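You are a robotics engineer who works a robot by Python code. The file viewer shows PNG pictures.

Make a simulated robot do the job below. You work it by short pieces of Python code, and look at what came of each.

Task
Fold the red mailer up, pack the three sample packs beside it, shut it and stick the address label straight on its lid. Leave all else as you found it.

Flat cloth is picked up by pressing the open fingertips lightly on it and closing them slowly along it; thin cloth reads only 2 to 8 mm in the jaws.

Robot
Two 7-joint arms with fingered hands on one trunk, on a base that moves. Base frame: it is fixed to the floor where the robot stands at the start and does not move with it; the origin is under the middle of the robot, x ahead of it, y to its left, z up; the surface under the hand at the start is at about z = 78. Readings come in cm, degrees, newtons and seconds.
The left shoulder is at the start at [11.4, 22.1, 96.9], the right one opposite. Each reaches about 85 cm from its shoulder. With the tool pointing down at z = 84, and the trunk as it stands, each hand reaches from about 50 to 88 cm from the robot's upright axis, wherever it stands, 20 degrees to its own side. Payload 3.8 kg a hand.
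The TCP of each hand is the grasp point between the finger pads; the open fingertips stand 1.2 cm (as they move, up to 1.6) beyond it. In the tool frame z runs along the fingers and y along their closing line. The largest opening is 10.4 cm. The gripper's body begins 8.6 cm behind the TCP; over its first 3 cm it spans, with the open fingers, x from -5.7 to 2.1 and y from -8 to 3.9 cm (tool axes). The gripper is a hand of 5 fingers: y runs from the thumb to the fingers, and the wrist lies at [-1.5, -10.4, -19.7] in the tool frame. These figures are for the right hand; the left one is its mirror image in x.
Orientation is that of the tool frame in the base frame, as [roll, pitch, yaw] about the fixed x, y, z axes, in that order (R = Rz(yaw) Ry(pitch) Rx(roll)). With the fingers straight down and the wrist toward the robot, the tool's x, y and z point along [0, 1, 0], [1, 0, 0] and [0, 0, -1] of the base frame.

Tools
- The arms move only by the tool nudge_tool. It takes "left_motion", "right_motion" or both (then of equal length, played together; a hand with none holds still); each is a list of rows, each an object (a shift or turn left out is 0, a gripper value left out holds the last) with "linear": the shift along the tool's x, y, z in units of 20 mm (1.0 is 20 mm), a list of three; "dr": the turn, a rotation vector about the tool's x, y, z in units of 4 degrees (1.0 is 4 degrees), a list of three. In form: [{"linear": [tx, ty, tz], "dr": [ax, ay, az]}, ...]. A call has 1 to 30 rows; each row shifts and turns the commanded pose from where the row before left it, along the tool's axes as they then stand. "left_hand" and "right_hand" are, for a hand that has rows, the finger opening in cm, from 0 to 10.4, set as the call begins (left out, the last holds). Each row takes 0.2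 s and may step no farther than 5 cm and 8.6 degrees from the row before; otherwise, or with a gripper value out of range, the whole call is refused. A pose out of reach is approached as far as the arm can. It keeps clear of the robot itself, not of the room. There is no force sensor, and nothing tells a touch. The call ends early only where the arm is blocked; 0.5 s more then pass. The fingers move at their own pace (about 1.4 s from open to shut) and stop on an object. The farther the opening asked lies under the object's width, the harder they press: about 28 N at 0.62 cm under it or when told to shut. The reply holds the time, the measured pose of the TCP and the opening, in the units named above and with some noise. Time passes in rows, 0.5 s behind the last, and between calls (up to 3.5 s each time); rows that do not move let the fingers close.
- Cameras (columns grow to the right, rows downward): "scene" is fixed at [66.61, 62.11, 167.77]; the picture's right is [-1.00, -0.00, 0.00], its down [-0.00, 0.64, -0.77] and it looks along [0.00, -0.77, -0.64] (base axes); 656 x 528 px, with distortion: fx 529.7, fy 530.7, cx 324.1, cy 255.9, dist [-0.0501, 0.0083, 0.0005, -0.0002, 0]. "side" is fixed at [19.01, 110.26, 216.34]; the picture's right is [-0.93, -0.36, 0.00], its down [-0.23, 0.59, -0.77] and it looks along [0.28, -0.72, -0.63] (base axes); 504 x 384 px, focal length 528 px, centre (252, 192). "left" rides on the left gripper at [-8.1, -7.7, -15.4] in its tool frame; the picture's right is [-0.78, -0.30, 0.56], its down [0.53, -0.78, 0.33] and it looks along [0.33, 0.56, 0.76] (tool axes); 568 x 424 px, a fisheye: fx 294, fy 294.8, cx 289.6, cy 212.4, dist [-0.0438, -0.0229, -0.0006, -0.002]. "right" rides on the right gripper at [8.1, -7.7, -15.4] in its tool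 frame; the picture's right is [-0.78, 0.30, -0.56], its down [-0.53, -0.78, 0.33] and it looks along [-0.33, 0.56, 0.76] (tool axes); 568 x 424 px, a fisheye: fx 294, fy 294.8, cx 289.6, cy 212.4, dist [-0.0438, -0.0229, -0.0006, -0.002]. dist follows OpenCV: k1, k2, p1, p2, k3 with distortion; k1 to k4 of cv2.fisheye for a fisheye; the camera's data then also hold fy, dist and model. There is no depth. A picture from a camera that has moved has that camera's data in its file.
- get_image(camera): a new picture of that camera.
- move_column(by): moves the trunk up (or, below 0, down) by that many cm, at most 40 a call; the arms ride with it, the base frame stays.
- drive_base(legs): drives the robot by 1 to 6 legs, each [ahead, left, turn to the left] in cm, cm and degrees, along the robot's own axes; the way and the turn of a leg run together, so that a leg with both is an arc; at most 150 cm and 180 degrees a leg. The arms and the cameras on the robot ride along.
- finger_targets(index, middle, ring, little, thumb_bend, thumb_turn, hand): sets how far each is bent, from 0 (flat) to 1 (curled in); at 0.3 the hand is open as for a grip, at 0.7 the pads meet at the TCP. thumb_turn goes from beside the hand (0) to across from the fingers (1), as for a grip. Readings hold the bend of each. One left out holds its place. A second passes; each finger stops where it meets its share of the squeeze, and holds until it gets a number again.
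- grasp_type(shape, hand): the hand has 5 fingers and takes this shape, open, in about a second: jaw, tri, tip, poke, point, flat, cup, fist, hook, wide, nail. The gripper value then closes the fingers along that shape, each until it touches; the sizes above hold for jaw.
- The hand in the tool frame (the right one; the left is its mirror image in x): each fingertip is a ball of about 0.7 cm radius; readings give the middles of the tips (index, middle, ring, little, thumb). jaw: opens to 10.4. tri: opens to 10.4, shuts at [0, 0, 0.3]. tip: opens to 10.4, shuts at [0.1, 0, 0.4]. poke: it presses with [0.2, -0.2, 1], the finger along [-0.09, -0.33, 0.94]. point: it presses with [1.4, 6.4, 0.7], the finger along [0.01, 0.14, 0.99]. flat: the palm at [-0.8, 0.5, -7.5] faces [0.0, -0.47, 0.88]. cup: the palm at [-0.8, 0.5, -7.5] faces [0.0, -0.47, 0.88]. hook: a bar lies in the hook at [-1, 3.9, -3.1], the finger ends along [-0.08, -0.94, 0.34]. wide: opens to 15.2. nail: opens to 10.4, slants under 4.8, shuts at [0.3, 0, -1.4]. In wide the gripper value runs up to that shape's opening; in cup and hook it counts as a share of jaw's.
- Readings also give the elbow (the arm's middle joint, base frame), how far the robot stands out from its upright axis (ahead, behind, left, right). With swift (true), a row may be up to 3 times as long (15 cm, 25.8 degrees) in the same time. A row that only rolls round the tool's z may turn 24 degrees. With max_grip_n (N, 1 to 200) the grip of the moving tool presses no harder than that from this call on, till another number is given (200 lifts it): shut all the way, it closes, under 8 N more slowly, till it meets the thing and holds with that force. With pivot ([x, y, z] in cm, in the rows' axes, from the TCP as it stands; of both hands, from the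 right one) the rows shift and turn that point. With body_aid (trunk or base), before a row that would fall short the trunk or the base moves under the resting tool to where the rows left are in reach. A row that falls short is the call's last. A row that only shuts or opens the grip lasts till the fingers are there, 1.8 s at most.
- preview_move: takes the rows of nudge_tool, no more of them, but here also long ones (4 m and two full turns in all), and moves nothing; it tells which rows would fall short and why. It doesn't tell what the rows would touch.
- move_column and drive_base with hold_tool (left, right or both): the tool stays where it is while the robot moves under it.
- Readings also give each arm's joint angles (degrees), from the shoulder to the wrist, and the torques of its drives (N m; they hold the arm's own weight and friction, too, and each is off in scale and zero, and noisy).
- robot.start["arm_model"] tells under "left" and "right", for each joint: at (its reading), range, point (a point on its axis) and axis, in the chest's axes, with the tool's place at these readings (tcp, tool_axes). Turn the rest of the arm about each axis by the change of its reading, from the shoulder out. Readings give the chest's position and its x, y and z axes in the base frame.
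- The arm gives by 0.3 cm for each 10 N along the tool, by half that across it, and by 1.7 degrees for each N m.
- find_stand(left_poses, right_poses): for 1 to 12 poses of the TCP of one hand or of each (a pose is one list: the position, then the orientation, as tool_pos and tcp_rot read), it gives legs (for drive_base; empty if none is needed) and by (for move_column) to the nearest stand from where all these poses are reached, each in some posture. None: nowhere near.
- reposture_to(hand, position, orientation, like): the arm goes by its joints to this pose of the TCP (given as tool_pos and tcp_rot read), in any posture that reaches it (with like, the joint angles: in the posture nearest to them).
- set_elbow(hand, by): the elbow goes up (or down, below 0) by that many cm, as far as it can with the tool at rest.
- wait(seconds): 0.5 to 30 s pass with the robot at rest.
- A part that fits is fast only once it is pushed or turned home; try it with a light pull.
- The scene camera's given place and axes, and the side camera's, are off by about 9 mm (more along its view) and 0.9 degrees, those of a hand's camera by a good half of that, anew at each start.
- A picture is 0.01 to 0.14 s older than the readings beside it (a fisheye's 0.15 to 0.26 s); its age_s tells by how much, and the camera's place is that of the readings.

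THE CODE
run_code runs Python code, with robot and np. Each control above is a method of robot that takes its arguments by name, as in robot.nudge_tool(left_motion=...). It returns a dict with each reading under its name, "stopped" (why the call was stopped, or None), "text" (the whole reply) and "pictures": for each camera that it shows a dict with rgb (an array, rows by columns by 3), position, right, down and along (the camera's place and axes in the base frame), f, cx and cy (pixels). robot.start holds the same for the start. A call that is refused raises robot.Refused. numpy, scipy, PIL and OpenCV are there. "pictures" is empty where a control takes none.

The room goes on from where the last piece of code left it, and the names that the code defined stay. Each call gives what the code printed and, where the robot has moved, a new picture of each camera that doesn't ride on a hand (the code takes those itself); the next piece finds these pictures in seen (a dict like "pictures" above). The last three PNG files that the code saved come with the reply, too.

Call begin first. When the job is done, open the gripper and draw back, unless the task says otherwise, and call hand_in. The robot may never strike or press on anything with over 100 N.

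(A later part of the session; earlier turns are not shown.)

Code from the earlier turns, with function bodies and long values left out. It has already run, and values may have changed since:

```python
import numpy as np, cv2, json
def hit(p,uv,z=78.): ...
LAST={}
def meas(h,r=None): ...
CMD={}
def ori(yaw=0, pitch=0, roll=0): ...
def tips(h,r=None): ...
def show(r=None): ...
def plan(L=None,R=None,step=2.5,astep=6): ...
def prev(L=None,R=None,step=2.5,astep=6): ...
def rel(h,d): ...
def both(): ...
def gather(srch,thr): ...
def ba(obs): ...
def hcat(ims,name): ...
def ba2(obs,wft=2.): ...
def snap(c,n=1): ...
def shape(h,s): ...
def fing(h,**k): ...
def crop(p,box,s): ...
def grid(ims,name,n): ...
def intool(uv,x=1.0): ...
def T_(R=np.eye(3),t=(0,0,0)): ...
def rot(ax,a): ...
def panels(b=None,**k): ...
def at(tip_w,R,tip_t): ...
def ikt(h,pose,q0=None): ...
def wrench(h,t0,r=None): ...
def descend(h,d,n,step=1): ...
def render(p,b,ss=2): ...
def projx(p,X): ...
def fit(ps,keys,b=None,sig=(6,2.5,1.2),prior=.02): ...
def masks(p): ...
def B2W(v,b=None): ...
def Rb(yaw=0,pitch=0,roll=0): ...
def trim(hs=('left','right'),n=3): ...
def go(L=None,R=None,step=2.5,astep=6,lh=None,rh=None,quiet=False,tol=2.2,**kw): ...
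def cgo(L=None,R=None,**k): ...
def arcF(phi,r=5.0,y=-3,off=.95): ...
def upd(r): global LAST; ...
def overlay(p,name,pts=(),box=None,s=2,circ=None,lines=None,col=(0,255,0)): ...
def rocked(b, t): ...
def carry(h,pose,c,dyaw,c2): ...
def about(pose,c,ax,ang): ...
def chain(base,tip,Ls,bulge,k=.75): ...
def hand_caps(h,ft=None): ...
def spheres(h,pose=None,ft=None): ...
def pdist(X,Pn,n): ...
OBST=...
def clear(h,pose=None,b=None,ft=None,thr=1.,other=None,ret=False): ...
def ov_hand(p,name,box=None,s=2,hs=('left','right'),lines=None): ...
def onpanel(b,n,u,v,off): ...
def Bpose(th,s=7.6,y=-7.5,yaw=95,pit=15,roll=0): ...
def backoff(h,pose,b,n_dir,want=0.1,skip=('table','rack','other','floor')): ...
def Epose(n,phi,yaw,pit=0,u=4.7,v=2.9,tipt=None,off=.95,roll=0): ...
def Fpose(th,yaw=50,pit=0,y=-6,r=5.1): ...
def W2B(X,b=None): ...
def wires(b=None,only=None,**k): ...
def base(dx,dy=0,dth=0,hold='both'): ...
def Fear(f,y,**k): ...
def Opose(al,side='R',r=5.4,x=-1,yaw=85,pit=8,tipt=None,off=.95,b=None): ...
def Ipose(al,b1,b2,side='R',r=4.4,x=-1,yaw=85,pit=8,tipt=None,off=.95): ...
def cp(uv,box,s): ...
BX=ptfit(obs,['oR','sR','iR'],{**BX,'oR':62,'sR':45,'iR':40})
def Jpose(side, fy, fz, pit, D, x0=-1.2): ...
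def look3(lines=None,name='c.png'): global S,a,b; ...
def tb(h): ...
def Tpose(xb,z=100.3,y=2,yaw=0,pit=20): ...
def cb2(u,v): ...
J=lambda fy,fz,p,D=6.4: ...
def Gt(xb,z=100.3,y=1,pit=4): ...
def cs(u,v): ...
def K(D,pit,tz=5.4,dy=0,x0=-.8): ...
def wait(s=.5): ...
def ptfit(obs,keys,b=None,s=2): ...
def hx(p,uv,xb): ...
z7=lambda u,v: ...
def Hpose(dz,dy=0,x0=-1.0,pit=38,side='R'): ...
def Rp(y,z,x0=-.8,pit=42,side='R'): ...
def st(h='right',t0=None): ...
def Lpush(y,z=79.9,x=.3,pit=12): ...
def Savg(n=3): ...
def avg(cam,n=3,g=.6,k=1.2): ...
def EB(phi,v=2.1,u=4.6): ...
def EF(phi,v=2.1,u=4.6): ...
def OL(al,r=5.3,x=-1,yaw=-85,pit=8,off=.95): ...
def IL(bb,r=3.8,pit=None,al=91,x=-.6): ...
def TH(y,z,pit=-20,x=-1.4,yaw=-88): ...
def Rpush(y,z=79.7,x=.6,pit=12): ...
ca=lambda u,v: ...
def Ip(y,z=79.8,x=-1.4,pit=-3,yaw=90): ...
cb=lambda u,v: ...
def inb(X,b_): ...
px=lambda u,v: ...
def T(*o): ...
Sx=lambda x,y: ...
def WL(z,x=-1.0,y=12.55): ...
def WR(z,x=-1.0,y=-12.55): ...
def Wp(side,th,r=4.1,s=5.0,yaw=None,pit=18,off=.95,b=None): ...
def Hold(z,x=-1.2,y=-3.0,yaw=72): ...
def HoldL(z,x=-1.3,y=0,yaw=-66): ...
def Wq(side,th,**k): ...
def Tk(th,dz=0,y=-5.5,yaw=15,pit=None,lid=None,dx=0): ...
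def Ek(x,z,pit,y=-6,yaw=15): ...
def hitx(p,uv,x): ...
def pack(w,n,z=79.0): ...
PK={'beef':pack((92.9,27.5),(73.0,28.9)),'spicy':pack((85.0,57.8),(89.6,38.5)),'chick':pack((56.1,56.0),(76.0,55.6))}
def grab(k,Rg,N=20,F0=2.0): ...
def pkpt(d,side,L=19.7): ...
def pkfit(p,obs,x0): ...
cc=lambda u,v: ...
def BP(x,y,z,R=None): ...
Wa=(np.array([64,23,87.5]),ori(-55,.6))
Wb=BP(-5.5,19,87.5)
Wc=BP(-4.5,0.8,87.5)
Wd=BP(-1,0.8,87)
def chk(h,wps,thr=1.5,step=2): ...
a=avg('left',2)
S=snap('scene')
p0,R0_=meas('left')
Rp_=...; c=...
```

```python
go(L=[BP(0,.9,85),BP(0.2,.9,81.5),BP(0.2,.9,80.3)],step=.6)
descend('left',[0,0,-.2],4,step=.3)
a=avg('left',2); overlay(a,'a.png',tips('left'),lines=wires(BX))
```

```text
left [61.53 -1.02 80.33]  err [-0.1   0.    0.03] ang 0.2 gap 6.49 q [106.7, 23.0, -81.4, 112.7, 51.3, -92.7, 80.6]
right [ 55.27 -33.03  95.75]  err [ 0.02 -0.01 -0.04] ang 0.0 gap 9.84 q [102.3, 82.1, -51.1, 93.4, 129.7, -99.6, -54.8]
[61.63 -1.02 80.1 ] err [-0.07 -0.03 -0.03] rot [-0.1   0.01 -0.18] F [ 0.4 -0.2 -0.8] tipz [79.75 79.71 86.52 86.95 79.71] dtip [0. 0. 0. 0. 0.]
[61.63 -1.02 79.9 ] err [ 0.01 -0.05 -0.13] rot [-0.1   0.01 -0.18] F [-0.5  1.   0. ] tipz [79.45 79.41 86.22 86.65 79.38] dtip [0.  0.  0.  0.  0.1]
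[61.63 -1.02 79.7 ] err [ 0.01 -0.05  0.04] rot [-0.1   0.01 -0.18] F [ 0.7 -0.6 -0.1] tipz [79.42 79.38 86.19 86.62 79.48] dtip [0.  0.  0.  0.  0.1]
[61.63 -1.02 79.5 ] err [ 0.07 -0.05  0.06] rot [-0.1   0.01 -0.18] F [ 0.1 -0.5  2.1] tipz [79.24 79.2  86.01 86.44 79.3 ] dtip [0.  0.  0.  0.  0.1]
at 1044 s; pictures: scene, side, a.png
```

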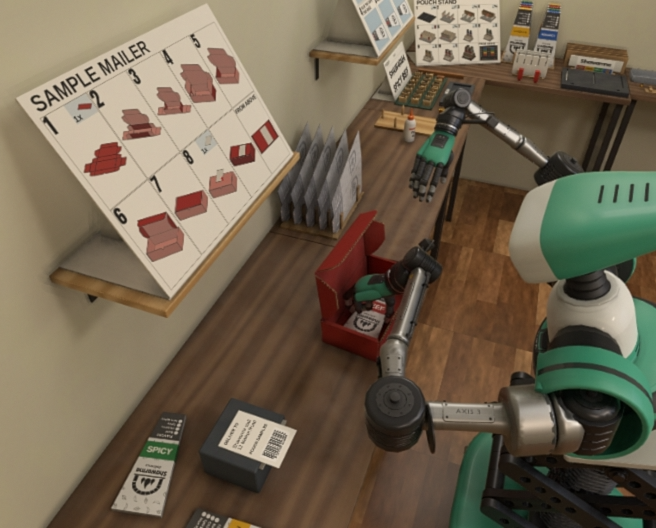

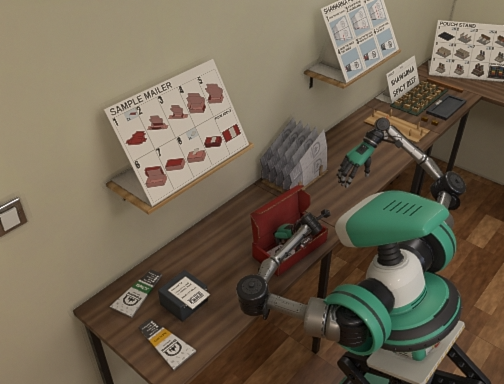

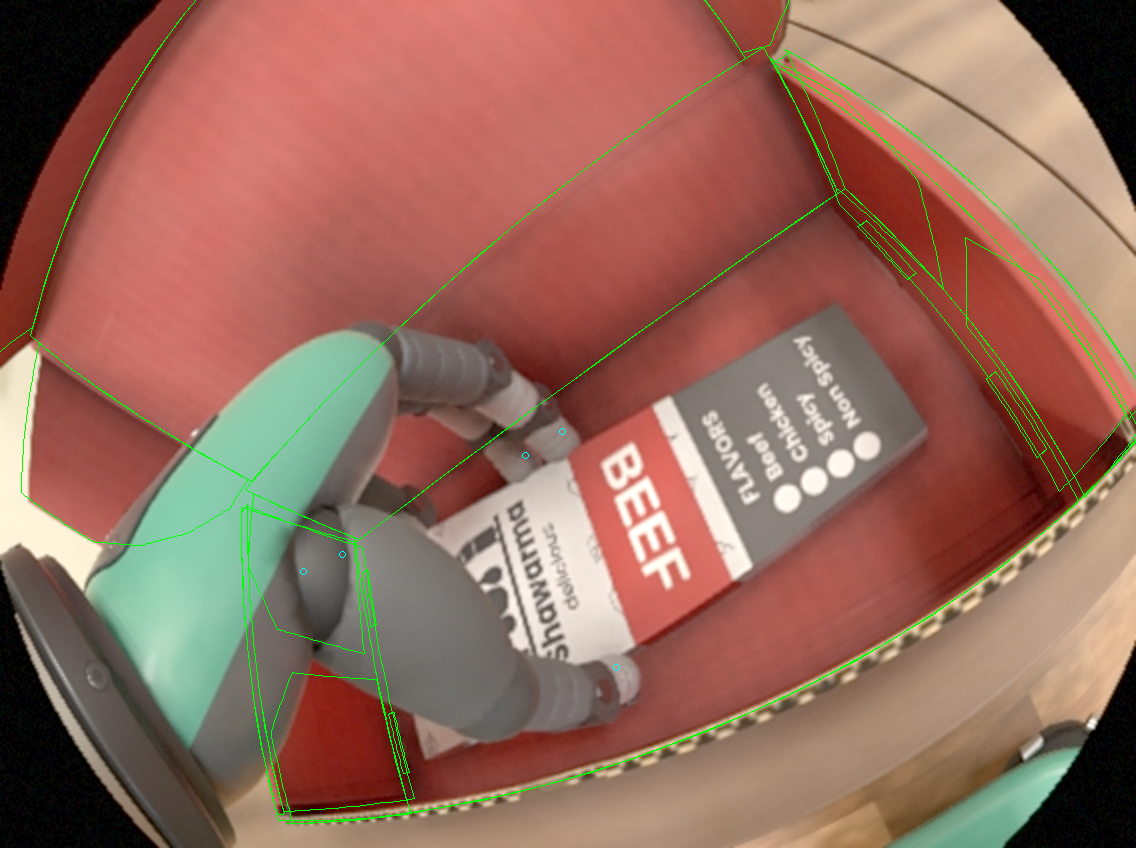

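```python
go(L=CMD['left'],lh=7.7,quiet=True); wait(.6); print(tb('left').round(2))
go(L=[BP(0.0,.9,82),BP(-.5,.9,87)],step=.8)
a=avg('left',2); overlay(a,'a.png',tips('left'),lines=wires(BX))
```

```text
[[ 4.63 -0.07 79.13]
 [ 4.58  1.69 79.1 ]
 [-0.62  3.33 85.04]
 [-0.76  4.4  85.74]
 [-4.59  0.87 79.14]]
left [60.78 -0.93 86.93]  err [-0.16  0.03 -0.07] ang 0.2 gap 7.51 q [112.5, 21.6, -75.2, 111.6, 58.8, -98.4, 78.4]
right [ 55.26 -33.03  95.76]  err [ 0.01 -0.01 -0.03] ang 0.0 gap 9.84 q [102.5, 82.0, -50.9, 93.4, 129.7, -99.9, -54.6]
at 1048 s; pictures: scene, side, a.png
```

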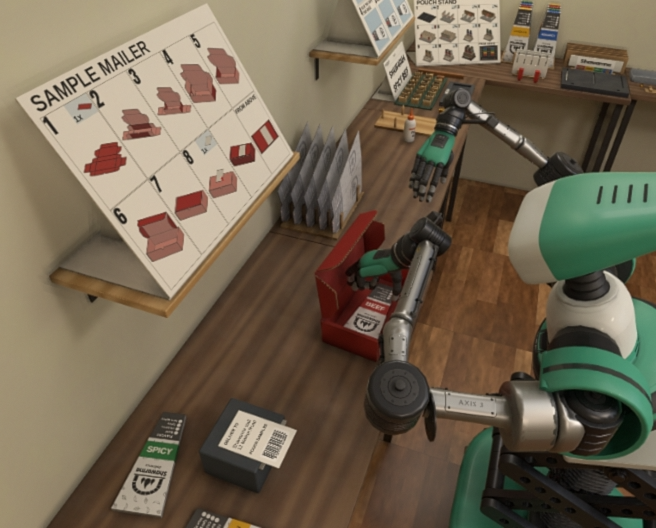

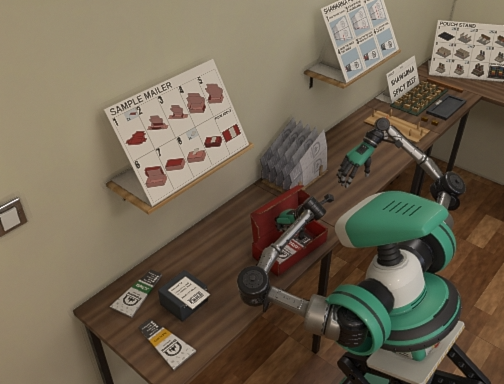

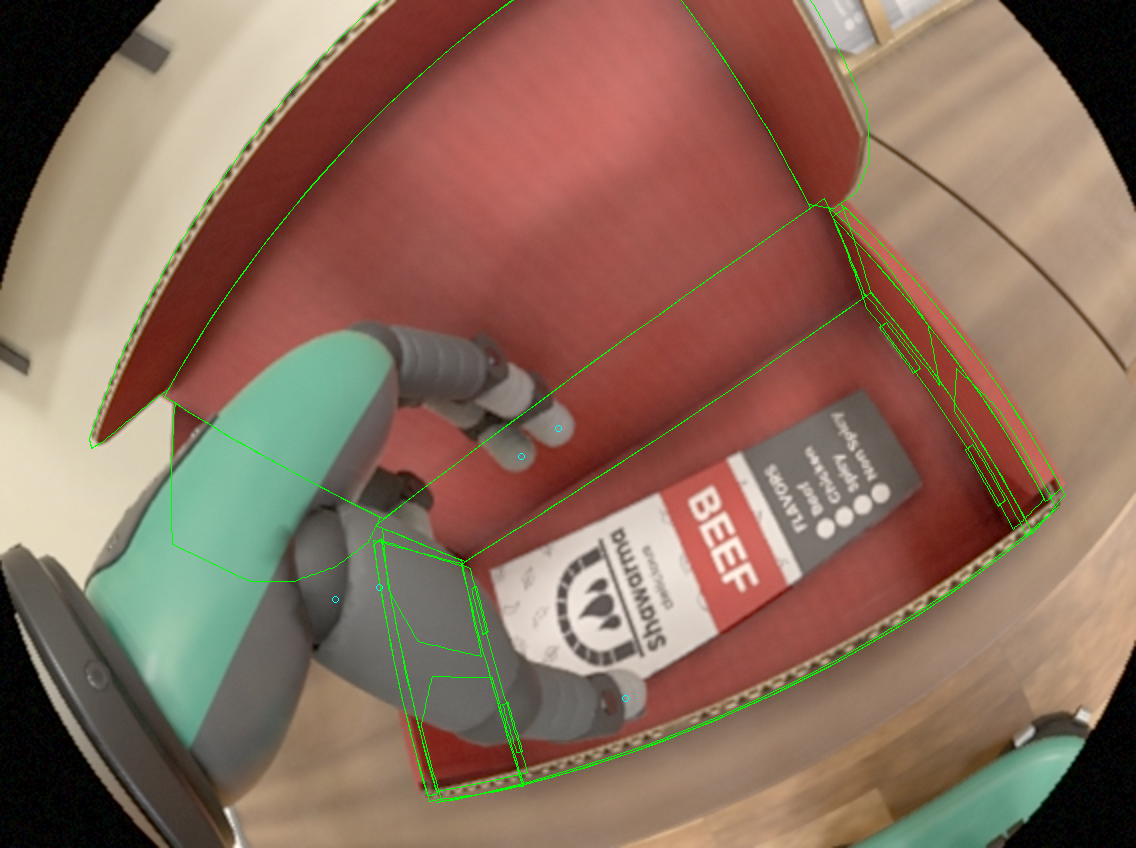

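```python
k=PK['chick']; Rg=ori(k['ang']-90,.6)
wps=[BP(-4.5,.9,88),BP(-6,19,90),(np.array([58,38,93.]),ori(40,.6)),(np.r_[k['c'],90],Rg),(np.r_[k['c'],83],Rg)]
chk('left',wps,thr=2); r=prev(L=wps,step=3.5,astep=8)
```

```text
{'F': ((1.7, 'th3'), array([59.6, -0.8, 87.3])), 'wL': ((1.9, 'mid2'), array([57. , 10.3, 89.2]))}
every row is in reach
left fingertips at the last pose, as now bent (base frame): [[82.9, 33.3, 82.7], [81.3, 34.0, 82.7], [77.8, 29.7, 88.5], [76.8, 30.0, 89.2], [78.7, 25.2, 82.7]]
at 1048 s; pictures: scene, side
```

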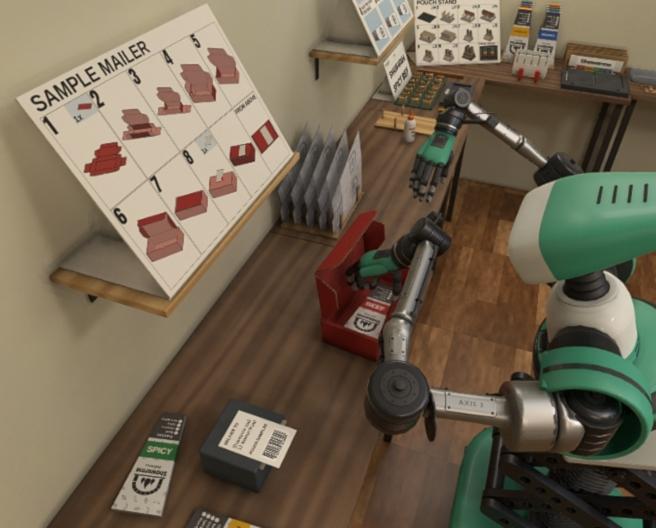

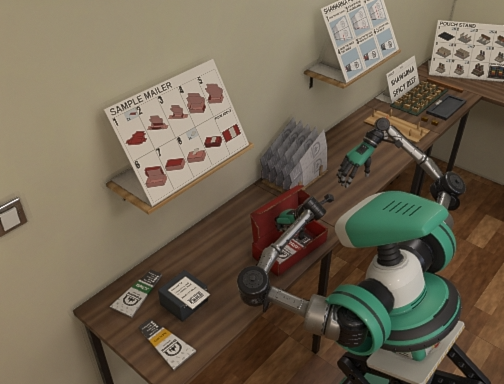

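```python
go(L=wps[:-1],step=2.5,astep=6)
go(L=wps[-1],lh=8.3,step=1.5); 
a=avg('left',3); overlay(a,'a.png',tips('left'),lines=[k['line']]); print(LAST['left_elbow'])
```

```text
left [65.1  55.77 90.05]  err [-0.05 -0.05  0.05] ang 0.2 gap 7.51 q [113.4, 68.6, -72.0, 85.6, 48.8, -115.0, 89.8]
right [ 55.24 -33.02  95.81]  err [ 0.   -0.    0.02] ang 0.1 gap 9.84 q [102.3, 82.0, -50.8, 93.4, 129.7, -99.8, -54.6]
left [64.98 55.78 83.03]  err [-0.17 -0.04  0.03] ang 0.2 gap 8.1 q [104.7, 71.7, -72.9, 89.8, 49.7, -108.2, 96.4]
right [ 55.26 -33.01  95.77]  err [ 0.02  0.01 -0.02] ang 0.0 gap 9.84 q [102.3, 82.0, -50.8, 93.4, 129.7, -99.8, -54.7]
[47.71, 37.76, 96.78]
at 1056 s; pictures: scene, side, a.png
```

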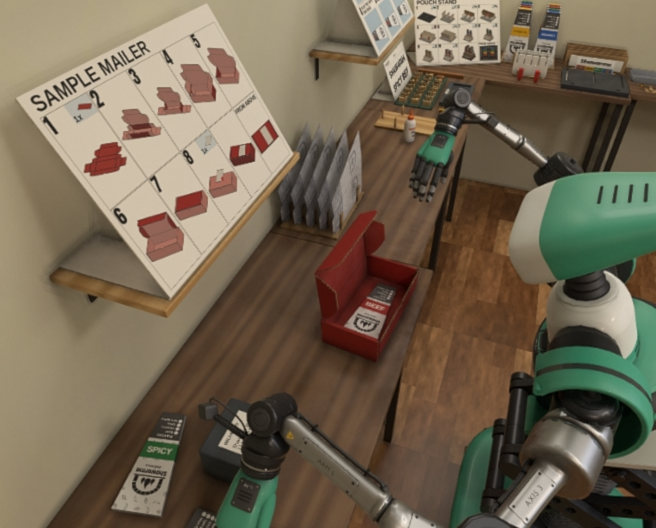

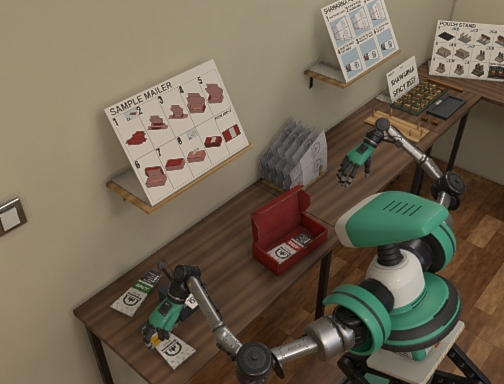

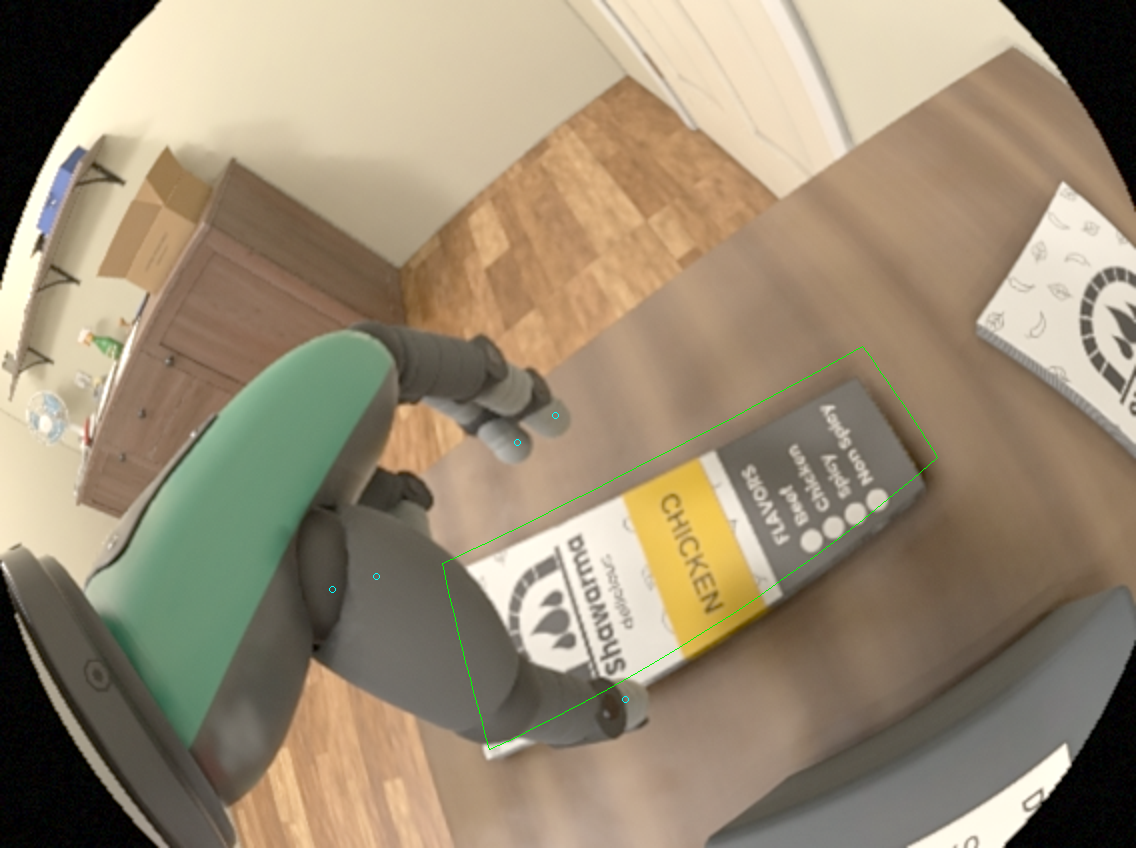

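```python
def loc(a,pts,z=79.0):
    P=[hit(a,px(*q),z) for q in pts]
    print(np.round(P,2)[:,:2].tolist(), [np.linalg.norm(P[i]-P[i+1]).round(2) for i in (0,2)])
    n=(P[0]+P[1])/2; m=(P[2]+P[3])/2; u=(m-n)/np.linalg.norm(m-n); print('len',np.linalg.norm(m-n))
    return pack((m+u*9.95)[:2],(m-u*9.75)[:2])
k=PK['chick']=loc(a,[(853,378),(923,483),(622,494),(686,657)]); print(k['c'],k['ang'])
Rg=ori(k['ang']-90,.6)
go(L=(np.r_[k['c'],81.2],Rg),quiet=True,step=.8)
a=avg('left',2); overlay(a,'b.png',tips('left'),lines=[k['line']])
t0=grab(k,Rg,N=5,F0=3.0)
print(np.array(LAST['left_fingertips']),LAST['left_bend'])
a=avg('left',2); overlay(a,'a.png',tips('left'))
```

```text
[[75.08, 57.23], [75.08, 52.79], [65.68, 58.57], [65.54, 51.93]] [np.float64(4.44), np.float64(6.64)]
len 9.472688254730889
[64.71 55.27] 178.5705422451308
79.3 [78.98 78.95 84.79 85.51 78.87] [ 1.75  0.3  -1.12]
79.15 [78.83 78.8  84.64 85.36 78.72] [ 0.2   0.35 -0.13]
79.0 [78.78 78.75 84.59 85.3  78.67] [-0.59 -0.31  2.63]
78.9 [78.81 78.77 84.6  85.31 78.74] [ 0.92 -0.34  3.17]
[[65.56 58.87 78.89]
 [63.79 59.21 78.78]
 [62.02 54.45 84.92]
 [60.88 54.35 85.54]
 [64.5  51.06 78.85]] [ 1.1  -1.07  4.32]
left [64.65 55.15 79.2 ]  err [-0.06 -0.12  0.3 ] ang 0.4 gap 6.42 q [99.9, 72.8, -73.7, 92.2, 49.7, -104.6, 100.7]
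right [ 55.22 -33.07  95.76]  err [-0.03 -0.05 -0.03] ang 0.0 gap 9.84 q [102.3, 82.0, -50.8, 93.4, 129.7, -99.8, -54.7]
[[-0.83  3.73  0.35]
 [ 0.95  4.03  0.46]
 [ 2.58 -0.7  -5.74]
 [ 3.72 -0.82 -6.37]
 [ 0.07 -4.1   0.31]] [0.46, 0.45, 0.96, 0.97, 0.45, 0.99]
at 1061 s; pictures: scene, side, b.png, a.png
```

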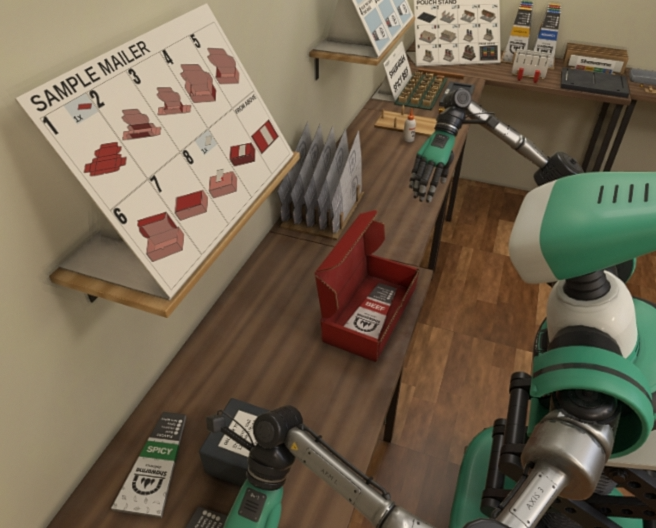

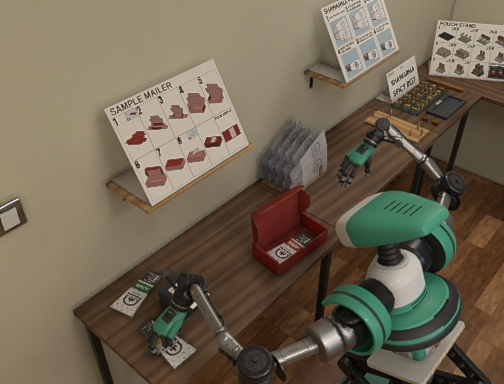

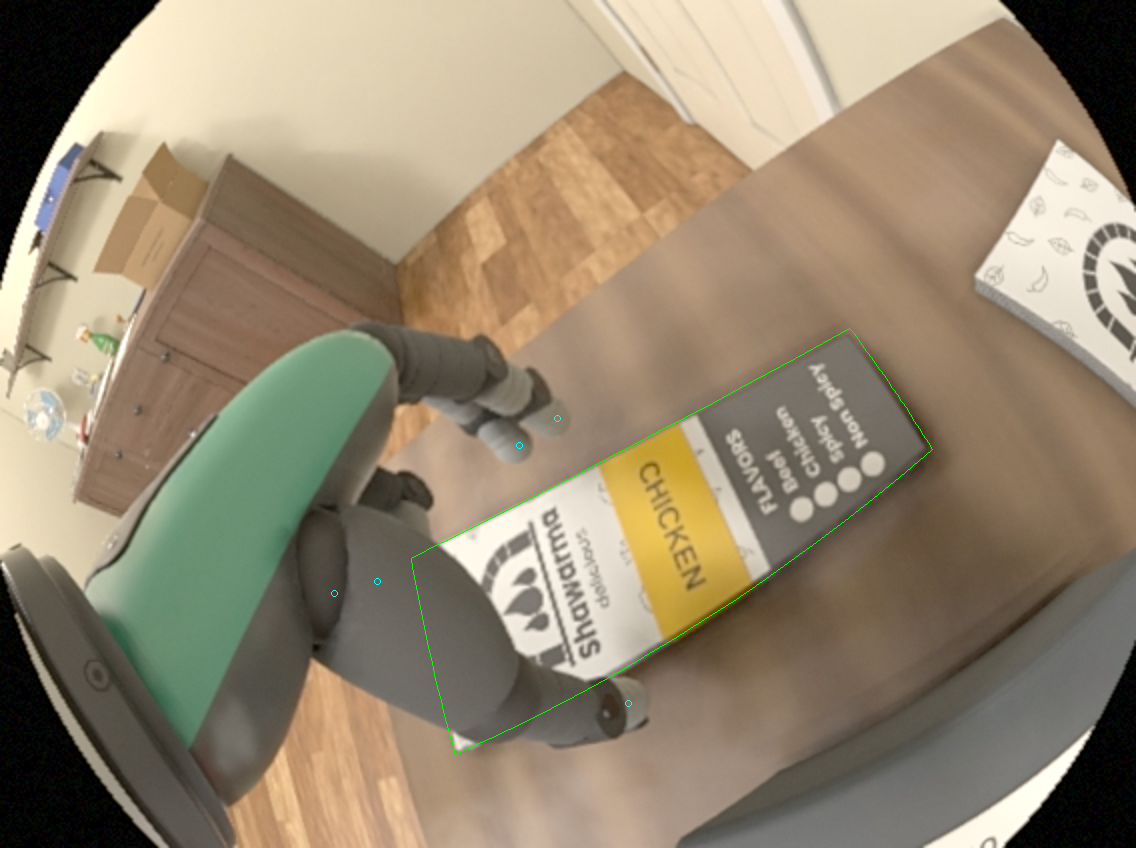

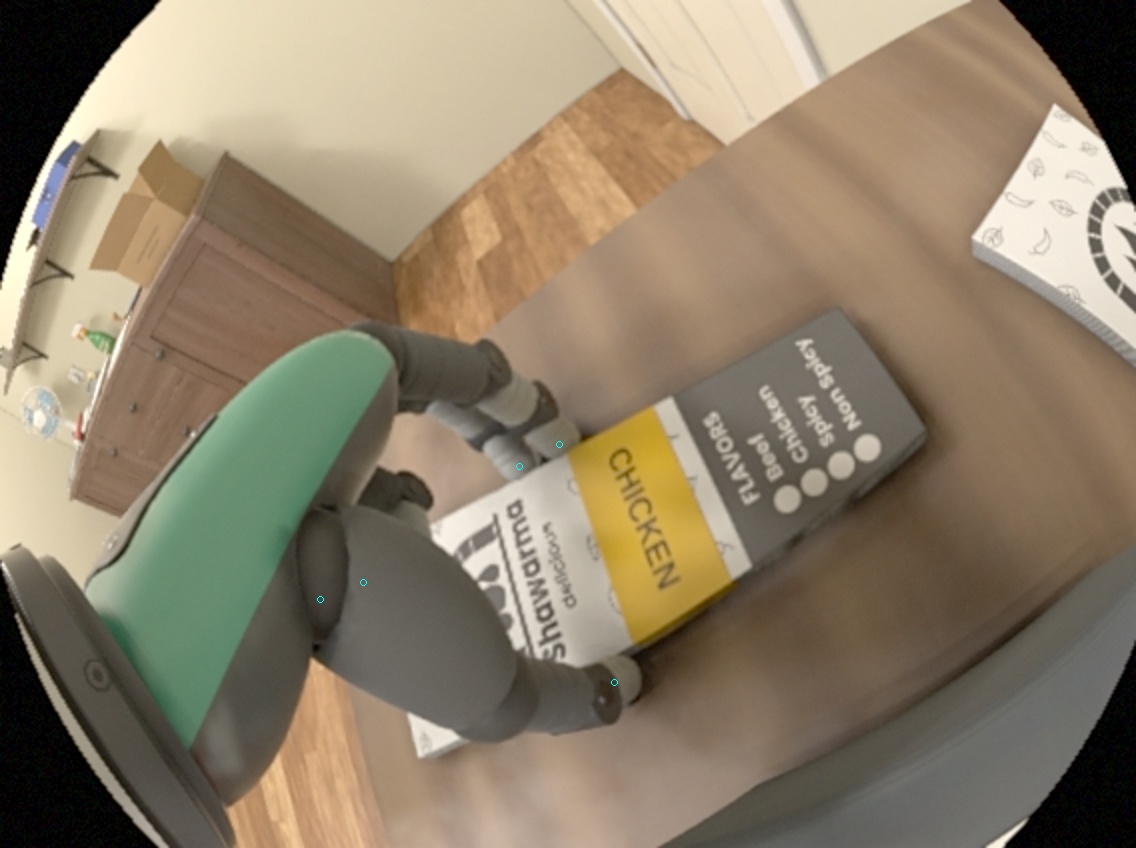

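```python
go(L=rel('left',[0,0,2.2]),step=.3,quiet=True); wait(1.5)
print(np.array(LAST['left_fingertips']),LAST['left_bend']); show()
a=avg('left',2); overlay(a,'a.png',tips('left'))
wps=[(np.r_[k['c'],89],Rg),(np.array([58,40,89.5]),ori(45,.6)),BP(-5.5,22,88.5),Wc,Wd]
chk('left',wps,thr=2); r=prev(L=wps,step=3.5,astep=8)
```

```text
[[-0.83  3.73  0.35]
 [ 0.95  4.03  0.46]
 [ 2.52 -0.58 -6.43]
 [ 3.67 -0.57 -6.88]
 [ 0.07 -4.1   0.31]] [0.46, 0.44, 1.0, 1.0, 0.45, 1.0]
left [64.57 55.3  81.11]  err [-0.14  0.02  0.01] ang 0.4 gap 6.42 q [101.4, 72.4, -72.3, 91.7, 49.7, -106.9, 98.9]
right [ 55.26 -33.01  95.77]  err [ 0.02  0.01 -0.02] ang 0.0 gap 9.84 q [102.3, 82.0, -50.8, 93.4, 129.7, -99.8, -54.7]
{'label': ((2.3, 'idx3'), array([59.5, 43.4, 89.4])), 'wL': ((1.7, 'mid1'), array([57.4, 10.8, 88. ])), 'F': ((1.6, 'th3'), array([58.7, -0.9, 87.2]))}
every row is in reach
left fingertips at the last pose, as now bent (base frame): [[59.2, -24.6, 86.5], [60.2, -23.1, 86.5], [56.6, -19.7, 93.3], [57.1, -18.6, 93.8], [52.5, -20.4, 86.5]]
at 1065 s; pictures: scene, side, a.png
```

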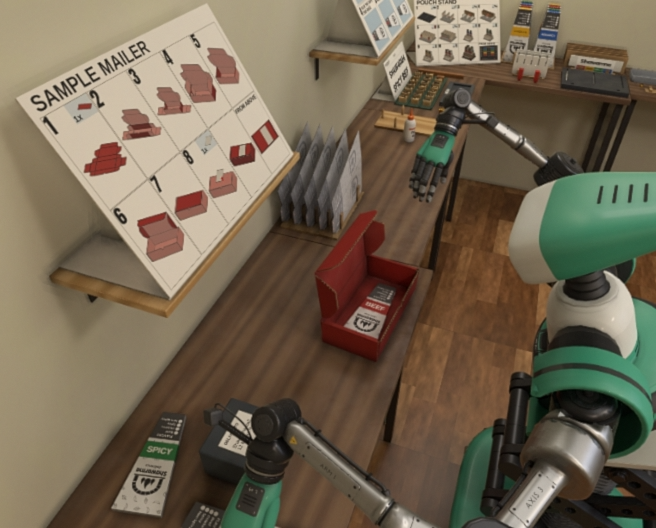

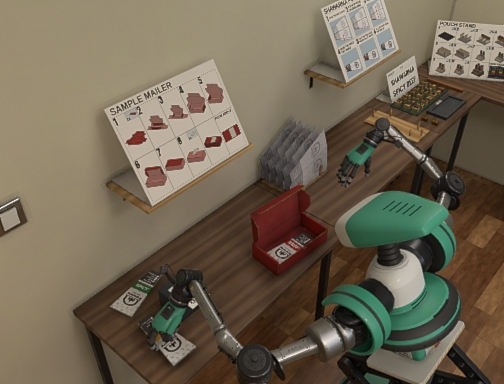

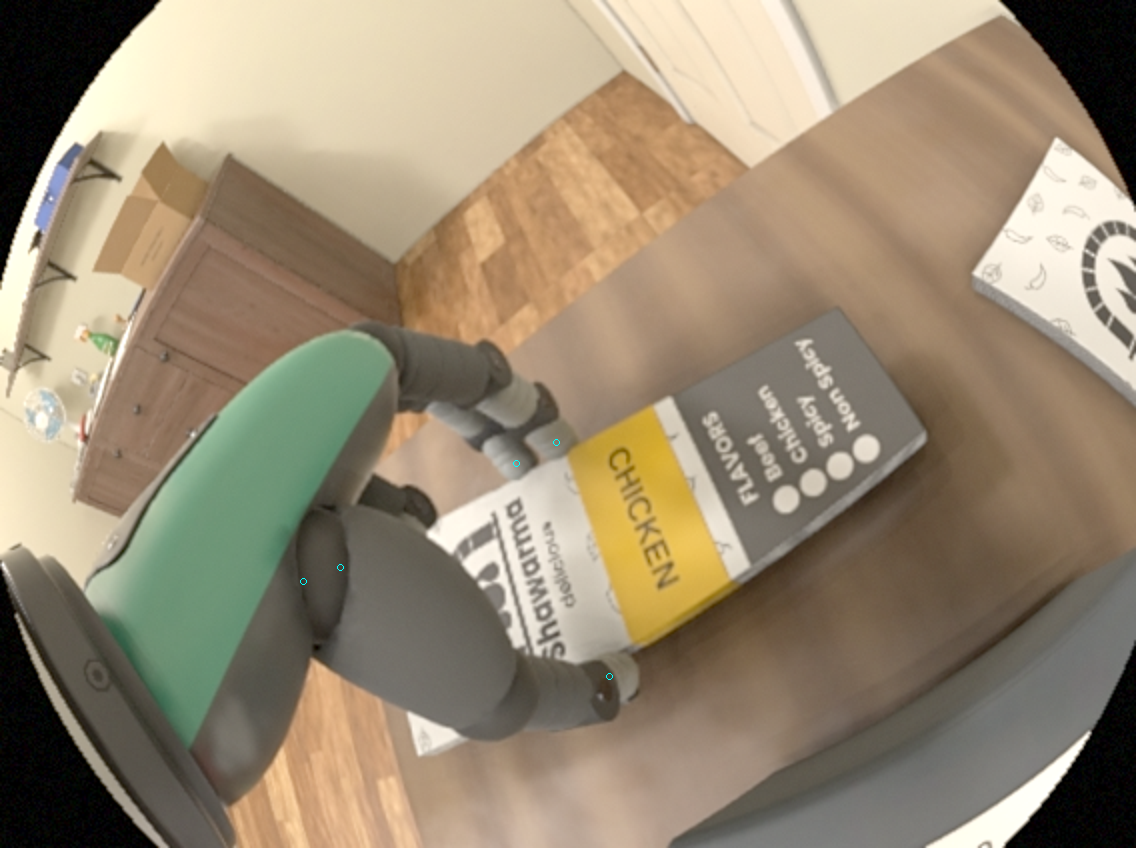

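```python
wps=[(np.r_[k['c'],90],Rg),(np.array([59,40,90.5]),ori(45,.6)),BP(-5.5,22,88.5),Wc,Wd]
go(L=wps,step=1.0,astep=2.5)
a=avg('left',2); overlay(a,'a.png',tips('left'),lines=wires(BX))
```

```text
left [60.4  -1.05 86.83]  err [-0.03 -0.03 -0.17] ang 0.5 gap 6.41 q [116.5, 22.6, -79.6, 112.5, 61.6, -95.2, 81.5]
right [ 55.28 -33.04  95.73]  err [ 0.04 -0.02 -0.06] ang 0.0 gap 9.84 q [101.1, 82.0, -50.1, 93.4, 129.5, -99.6, -54.8]
at 1081 s; pictures: scene, side, a.png
```

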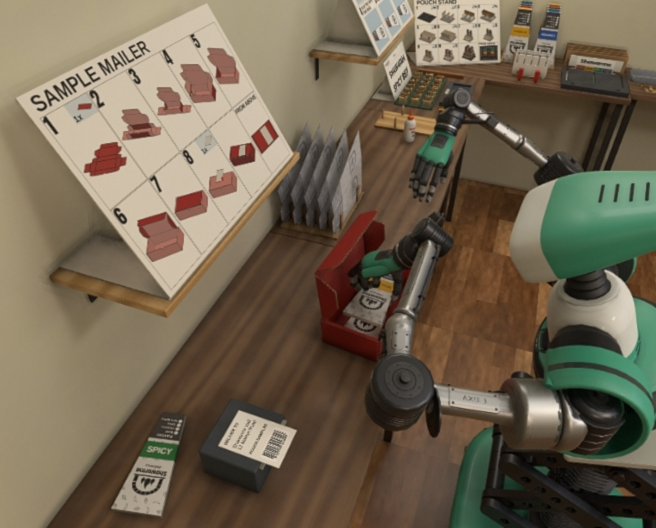

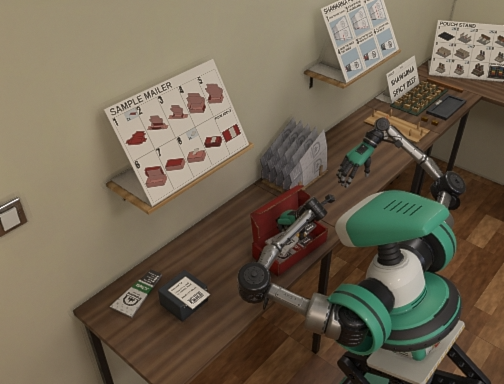

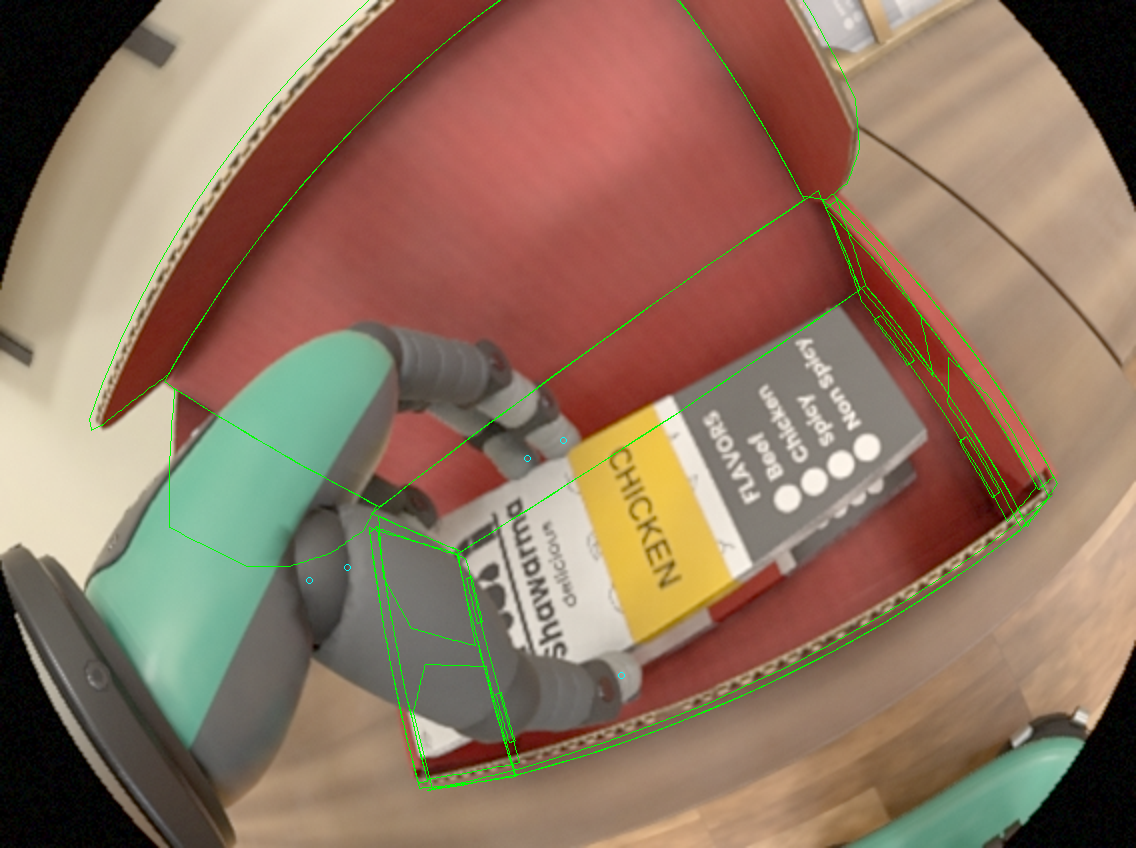

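```python
go(L=[BP(0,.9,85),BP(0.25,.9,82.5),BP(0.25,.9,81.2)],step=.6)
descend('left',[0,0,-.2],3,step=.3)
a=avg('left',2); overlay(a,'b.png',tips('left'),lines=wires(BX))
go(L=CMD['left'],lh=7.7,quiet=True); wait(.6); print(tb('left').round(2))
go(L=[BP(0.0,.9,83),BP(-.5,.9,87)],step=.8)
a=avg('left',2); overlay(a,'a.png',tips('left'),lines=wires(BX))
```

```text
left [61.53 -1.15 81.21]  err [-0.16 -0.12  0.01] ang 0.5 gap 6.41 q [113.1, 23.3, -85.3, 112.7, 55.7, -90.2, 83.5]
right [ 55.28 -33.02  95.8 ]  err [ 0.03 -0.    0.01] ang 0.1 gap 9.84 q [101.7, 81.9, -49.6, 93.4, 129.6, -100.1, -54.4]
[61.68 -1.02 81.  ] err [-0.14 -0.02 -0.12] rot [-0.22 -0.18  0.32] F [ 0.2 -0.2 -0.4] tipz [80.59 80.49 87.29 87.74 80.54] dtip [0.   0.16 0.   0.   0.1 ]
[61.68 -1.02 80.8 ] err [-0.21 -0.25 -0.05] rot [-0.32 -0.27  0.22] F [ 1.3 -1.4 -0.9] tipz [80.46 80.37 87.16 87.6  80.41] dtip [0.   0.16 0.   0.   0.1 ]
[61.68 -1.02 80.6 ] err [-0.06 -0.14  0.04] rot [-0.22 -0.18  0.32] F [ 0.4 -0.3 -0.8] tipz [80.35 80.25 87.05 87.5  80.32] dtip [0.   0.16 0.   0.   0.08]
[[ 4.82 -0.11 80.29]
 [ 4.76  1.61 80.26]
 [-0.57  3.24 86.17]
 [-0.63  4.44 86.82]
 [-4.29  0.72 80.17]]
left [60.9  -1.04 86.92]  err [-0.04 -0.08 -0.08] ang 0.4 gap 7.57 q [117.8, 22.6, -80.0, 111.9, 62.3, -94.7, 81.4]
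right [ 55.26 -33.02  95.75]  err [ 0.02  0.   -0.04] ang 0.0 gap 9.84 q [101.6, 81.9, -49.7, 93.4, 129.6, -100.1, -54.4]
at 1090 s; pictures: scene, side, b.png, a.png
```

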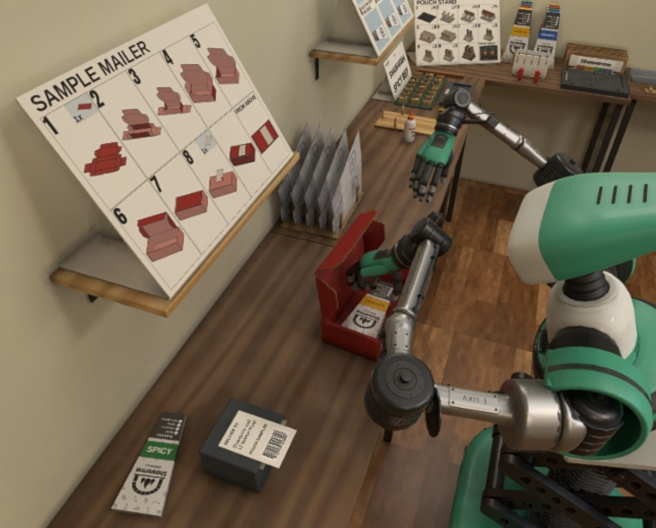

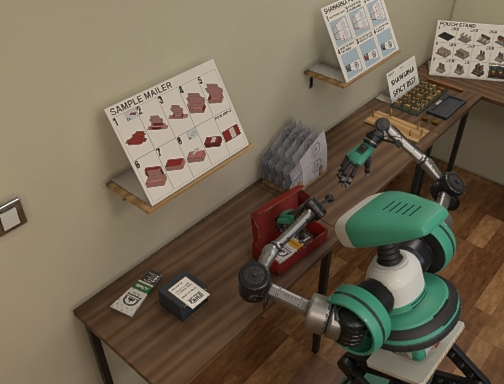

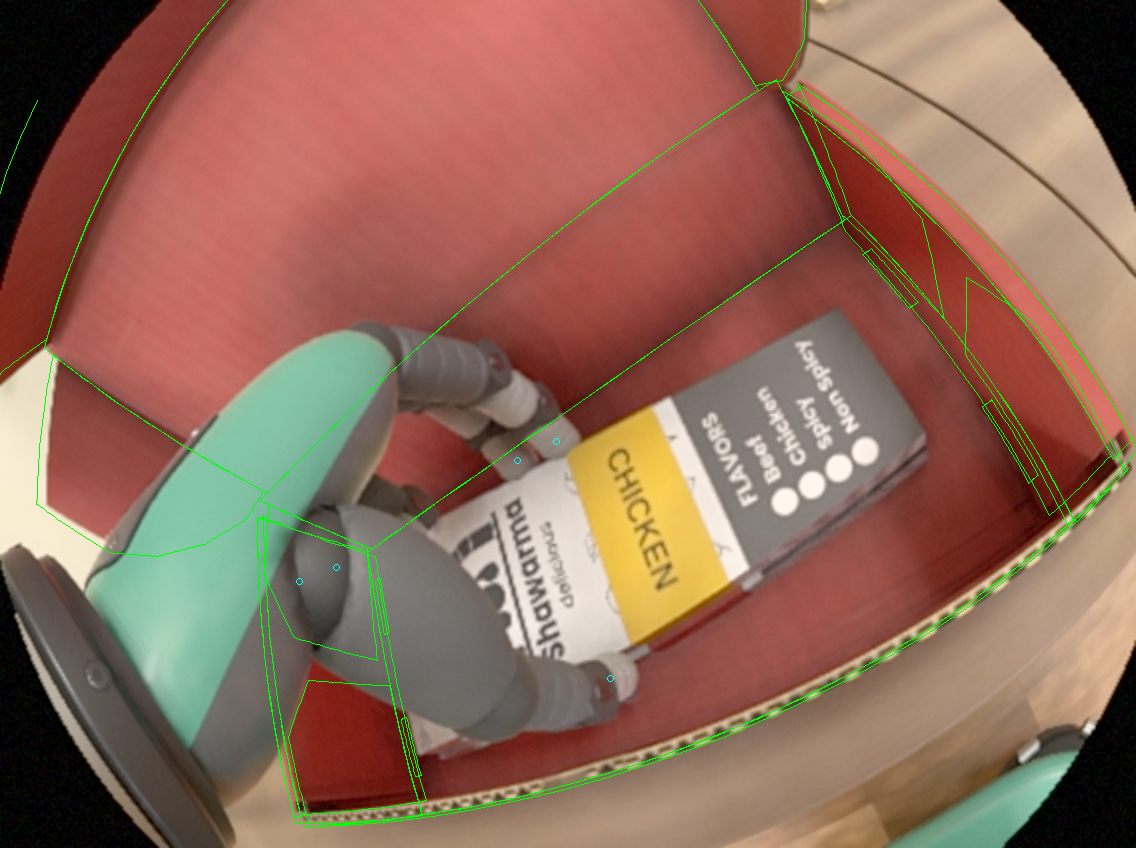

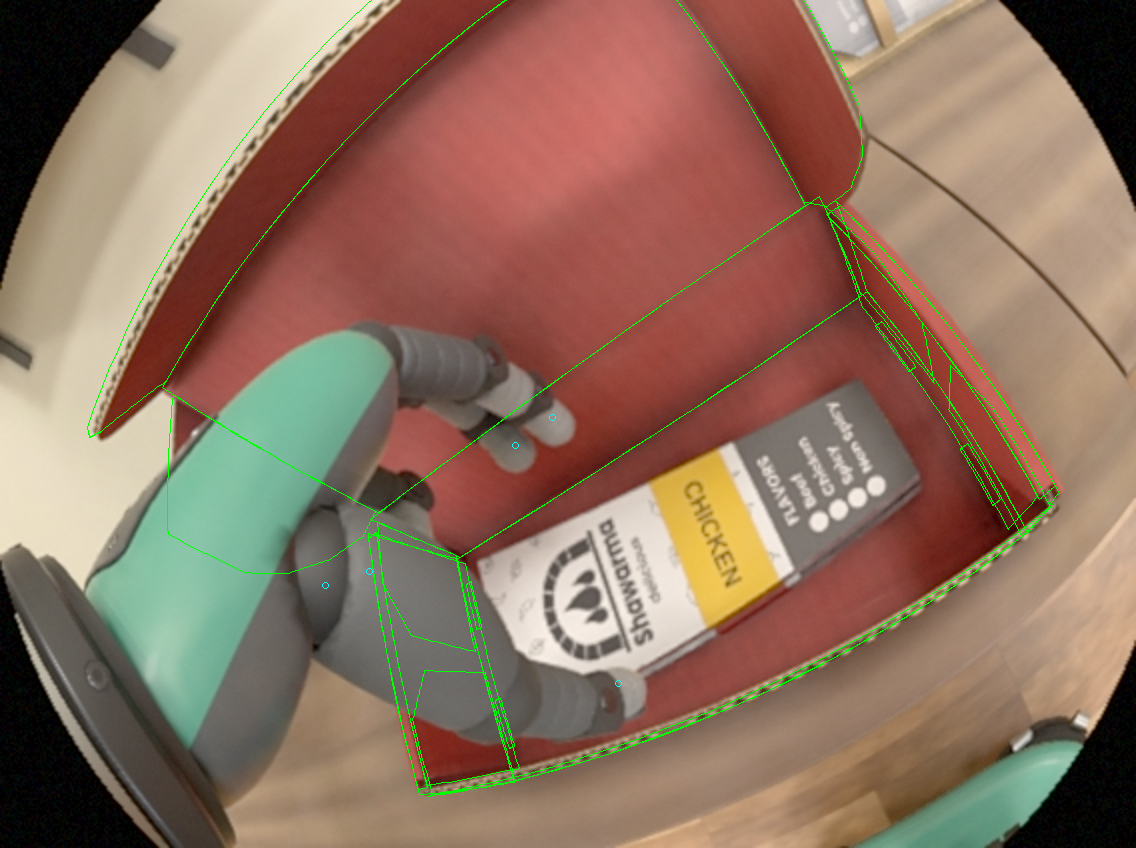

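```python
k=PK['spicy']; Rg=ori(k['ang']-90,.6)
wps=[BP(-4.5,.9,88),BP(-6,19,90),(np.array([66,34,92.]),ori(5,.6)),(np.array([84,50,91.]),Rg),(np.r_[k['c'],83],Rg)]
chk('left',wps,thr=2); r=prev(L=wps+[(np.r_[k['c'],78.8],Rg)],step=3.5,astep=8); print(OBST)
```

```text
{'F': ((1.7, 'th3'), array([59.6, -0.8, 87.3])), 'wL': ((1.9, 'mid2'), array([57. , 10.3, 89.2])), 'shelf': ((0.8, 'wristj'), array([84., 50., 91.])), 'labelbox': ((2.0, 'th3'), array([85.9, 49.4, 86.2]))}
every row is in reach
left fingertips at the last pose, as now bent (base frame): [[102.9, 14.1, 78.5], [103.1, 15.8, 78.5], [98.0, 18.1, 84.5], [98.1, 19.2, 85.1], [94.0, 16.1, 78.5]]
{'rack': ((79, -52, 78), (97, -26, 101)), 'labelbox': ((66.7, 34.8, 78), (79, 47.2, 85)), 'table': ((51.1, -60, 74), (97, 70, 78)), 'shelf': ((76.5, -2, 114.5), (97, 47, 150)), 'wall': ((97, -60, 0), (110, 70, 200)), 'label': ((63.3, 36.8, 84), (76, 45, 86.3))}
at 1090 s; pictures: scene, side
```

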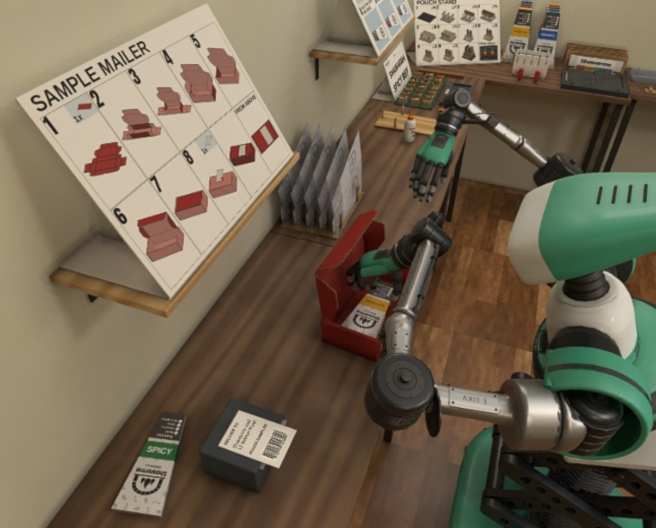

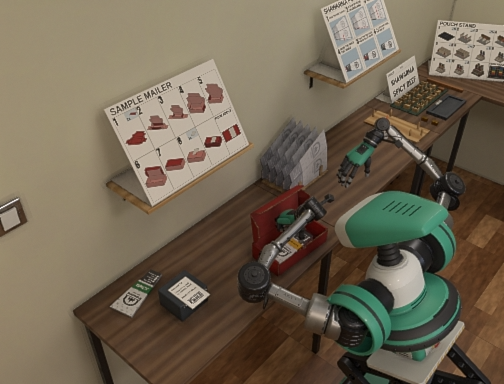

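```python
go(L=[BP(-4.5,.9,88),BP(-6,19,90),(np.array([66,45,92.]),ori(10,.6))],step=2.5)
base(7)
wps=[(np.array([72,57,89.]),Rg),(np.array([85,57,86.]),Rg),(np.r_[k['c'],83],Rg)]
chk('left',wps,thr=2); r=prev(L=wps+[(np.r_[k['c'],78.8],Rg)],step=3.5,astep=8)
```

```text
left [65.88 44.96 91.87]  err [-0.12 -0.04 -0.13] ang 0.2 gap 7.57 q [106.3, 81.9, -61.3, 104.3, 75.8, -80.8, 30.6]
right [ 55.25 -33.    95.77]  err [ 0.    0.02 -0.02] ang 0.0 gap 9.84 q [101.1, 82.0, -50.1, 93.4, 129.5, -99.6, -54.9]
chest [23.07  3.08 98.46] [15.36, -2.59, -20.4]
{'labelbox': ((2.3, 'th2'), array([86.7, 50.6, 83.6]))}
every row is in reach
left fingertips at the last pose, as now bent (base frame): [[103.1, 13.9, 78.4], [103.3, 15.7, 78.4], [98.3, 17.9, 84.4], [98.3, 19.0, 85.0], [94.1, 15.9, 78.5]]
at 1098 s; pictures: scene, side
```

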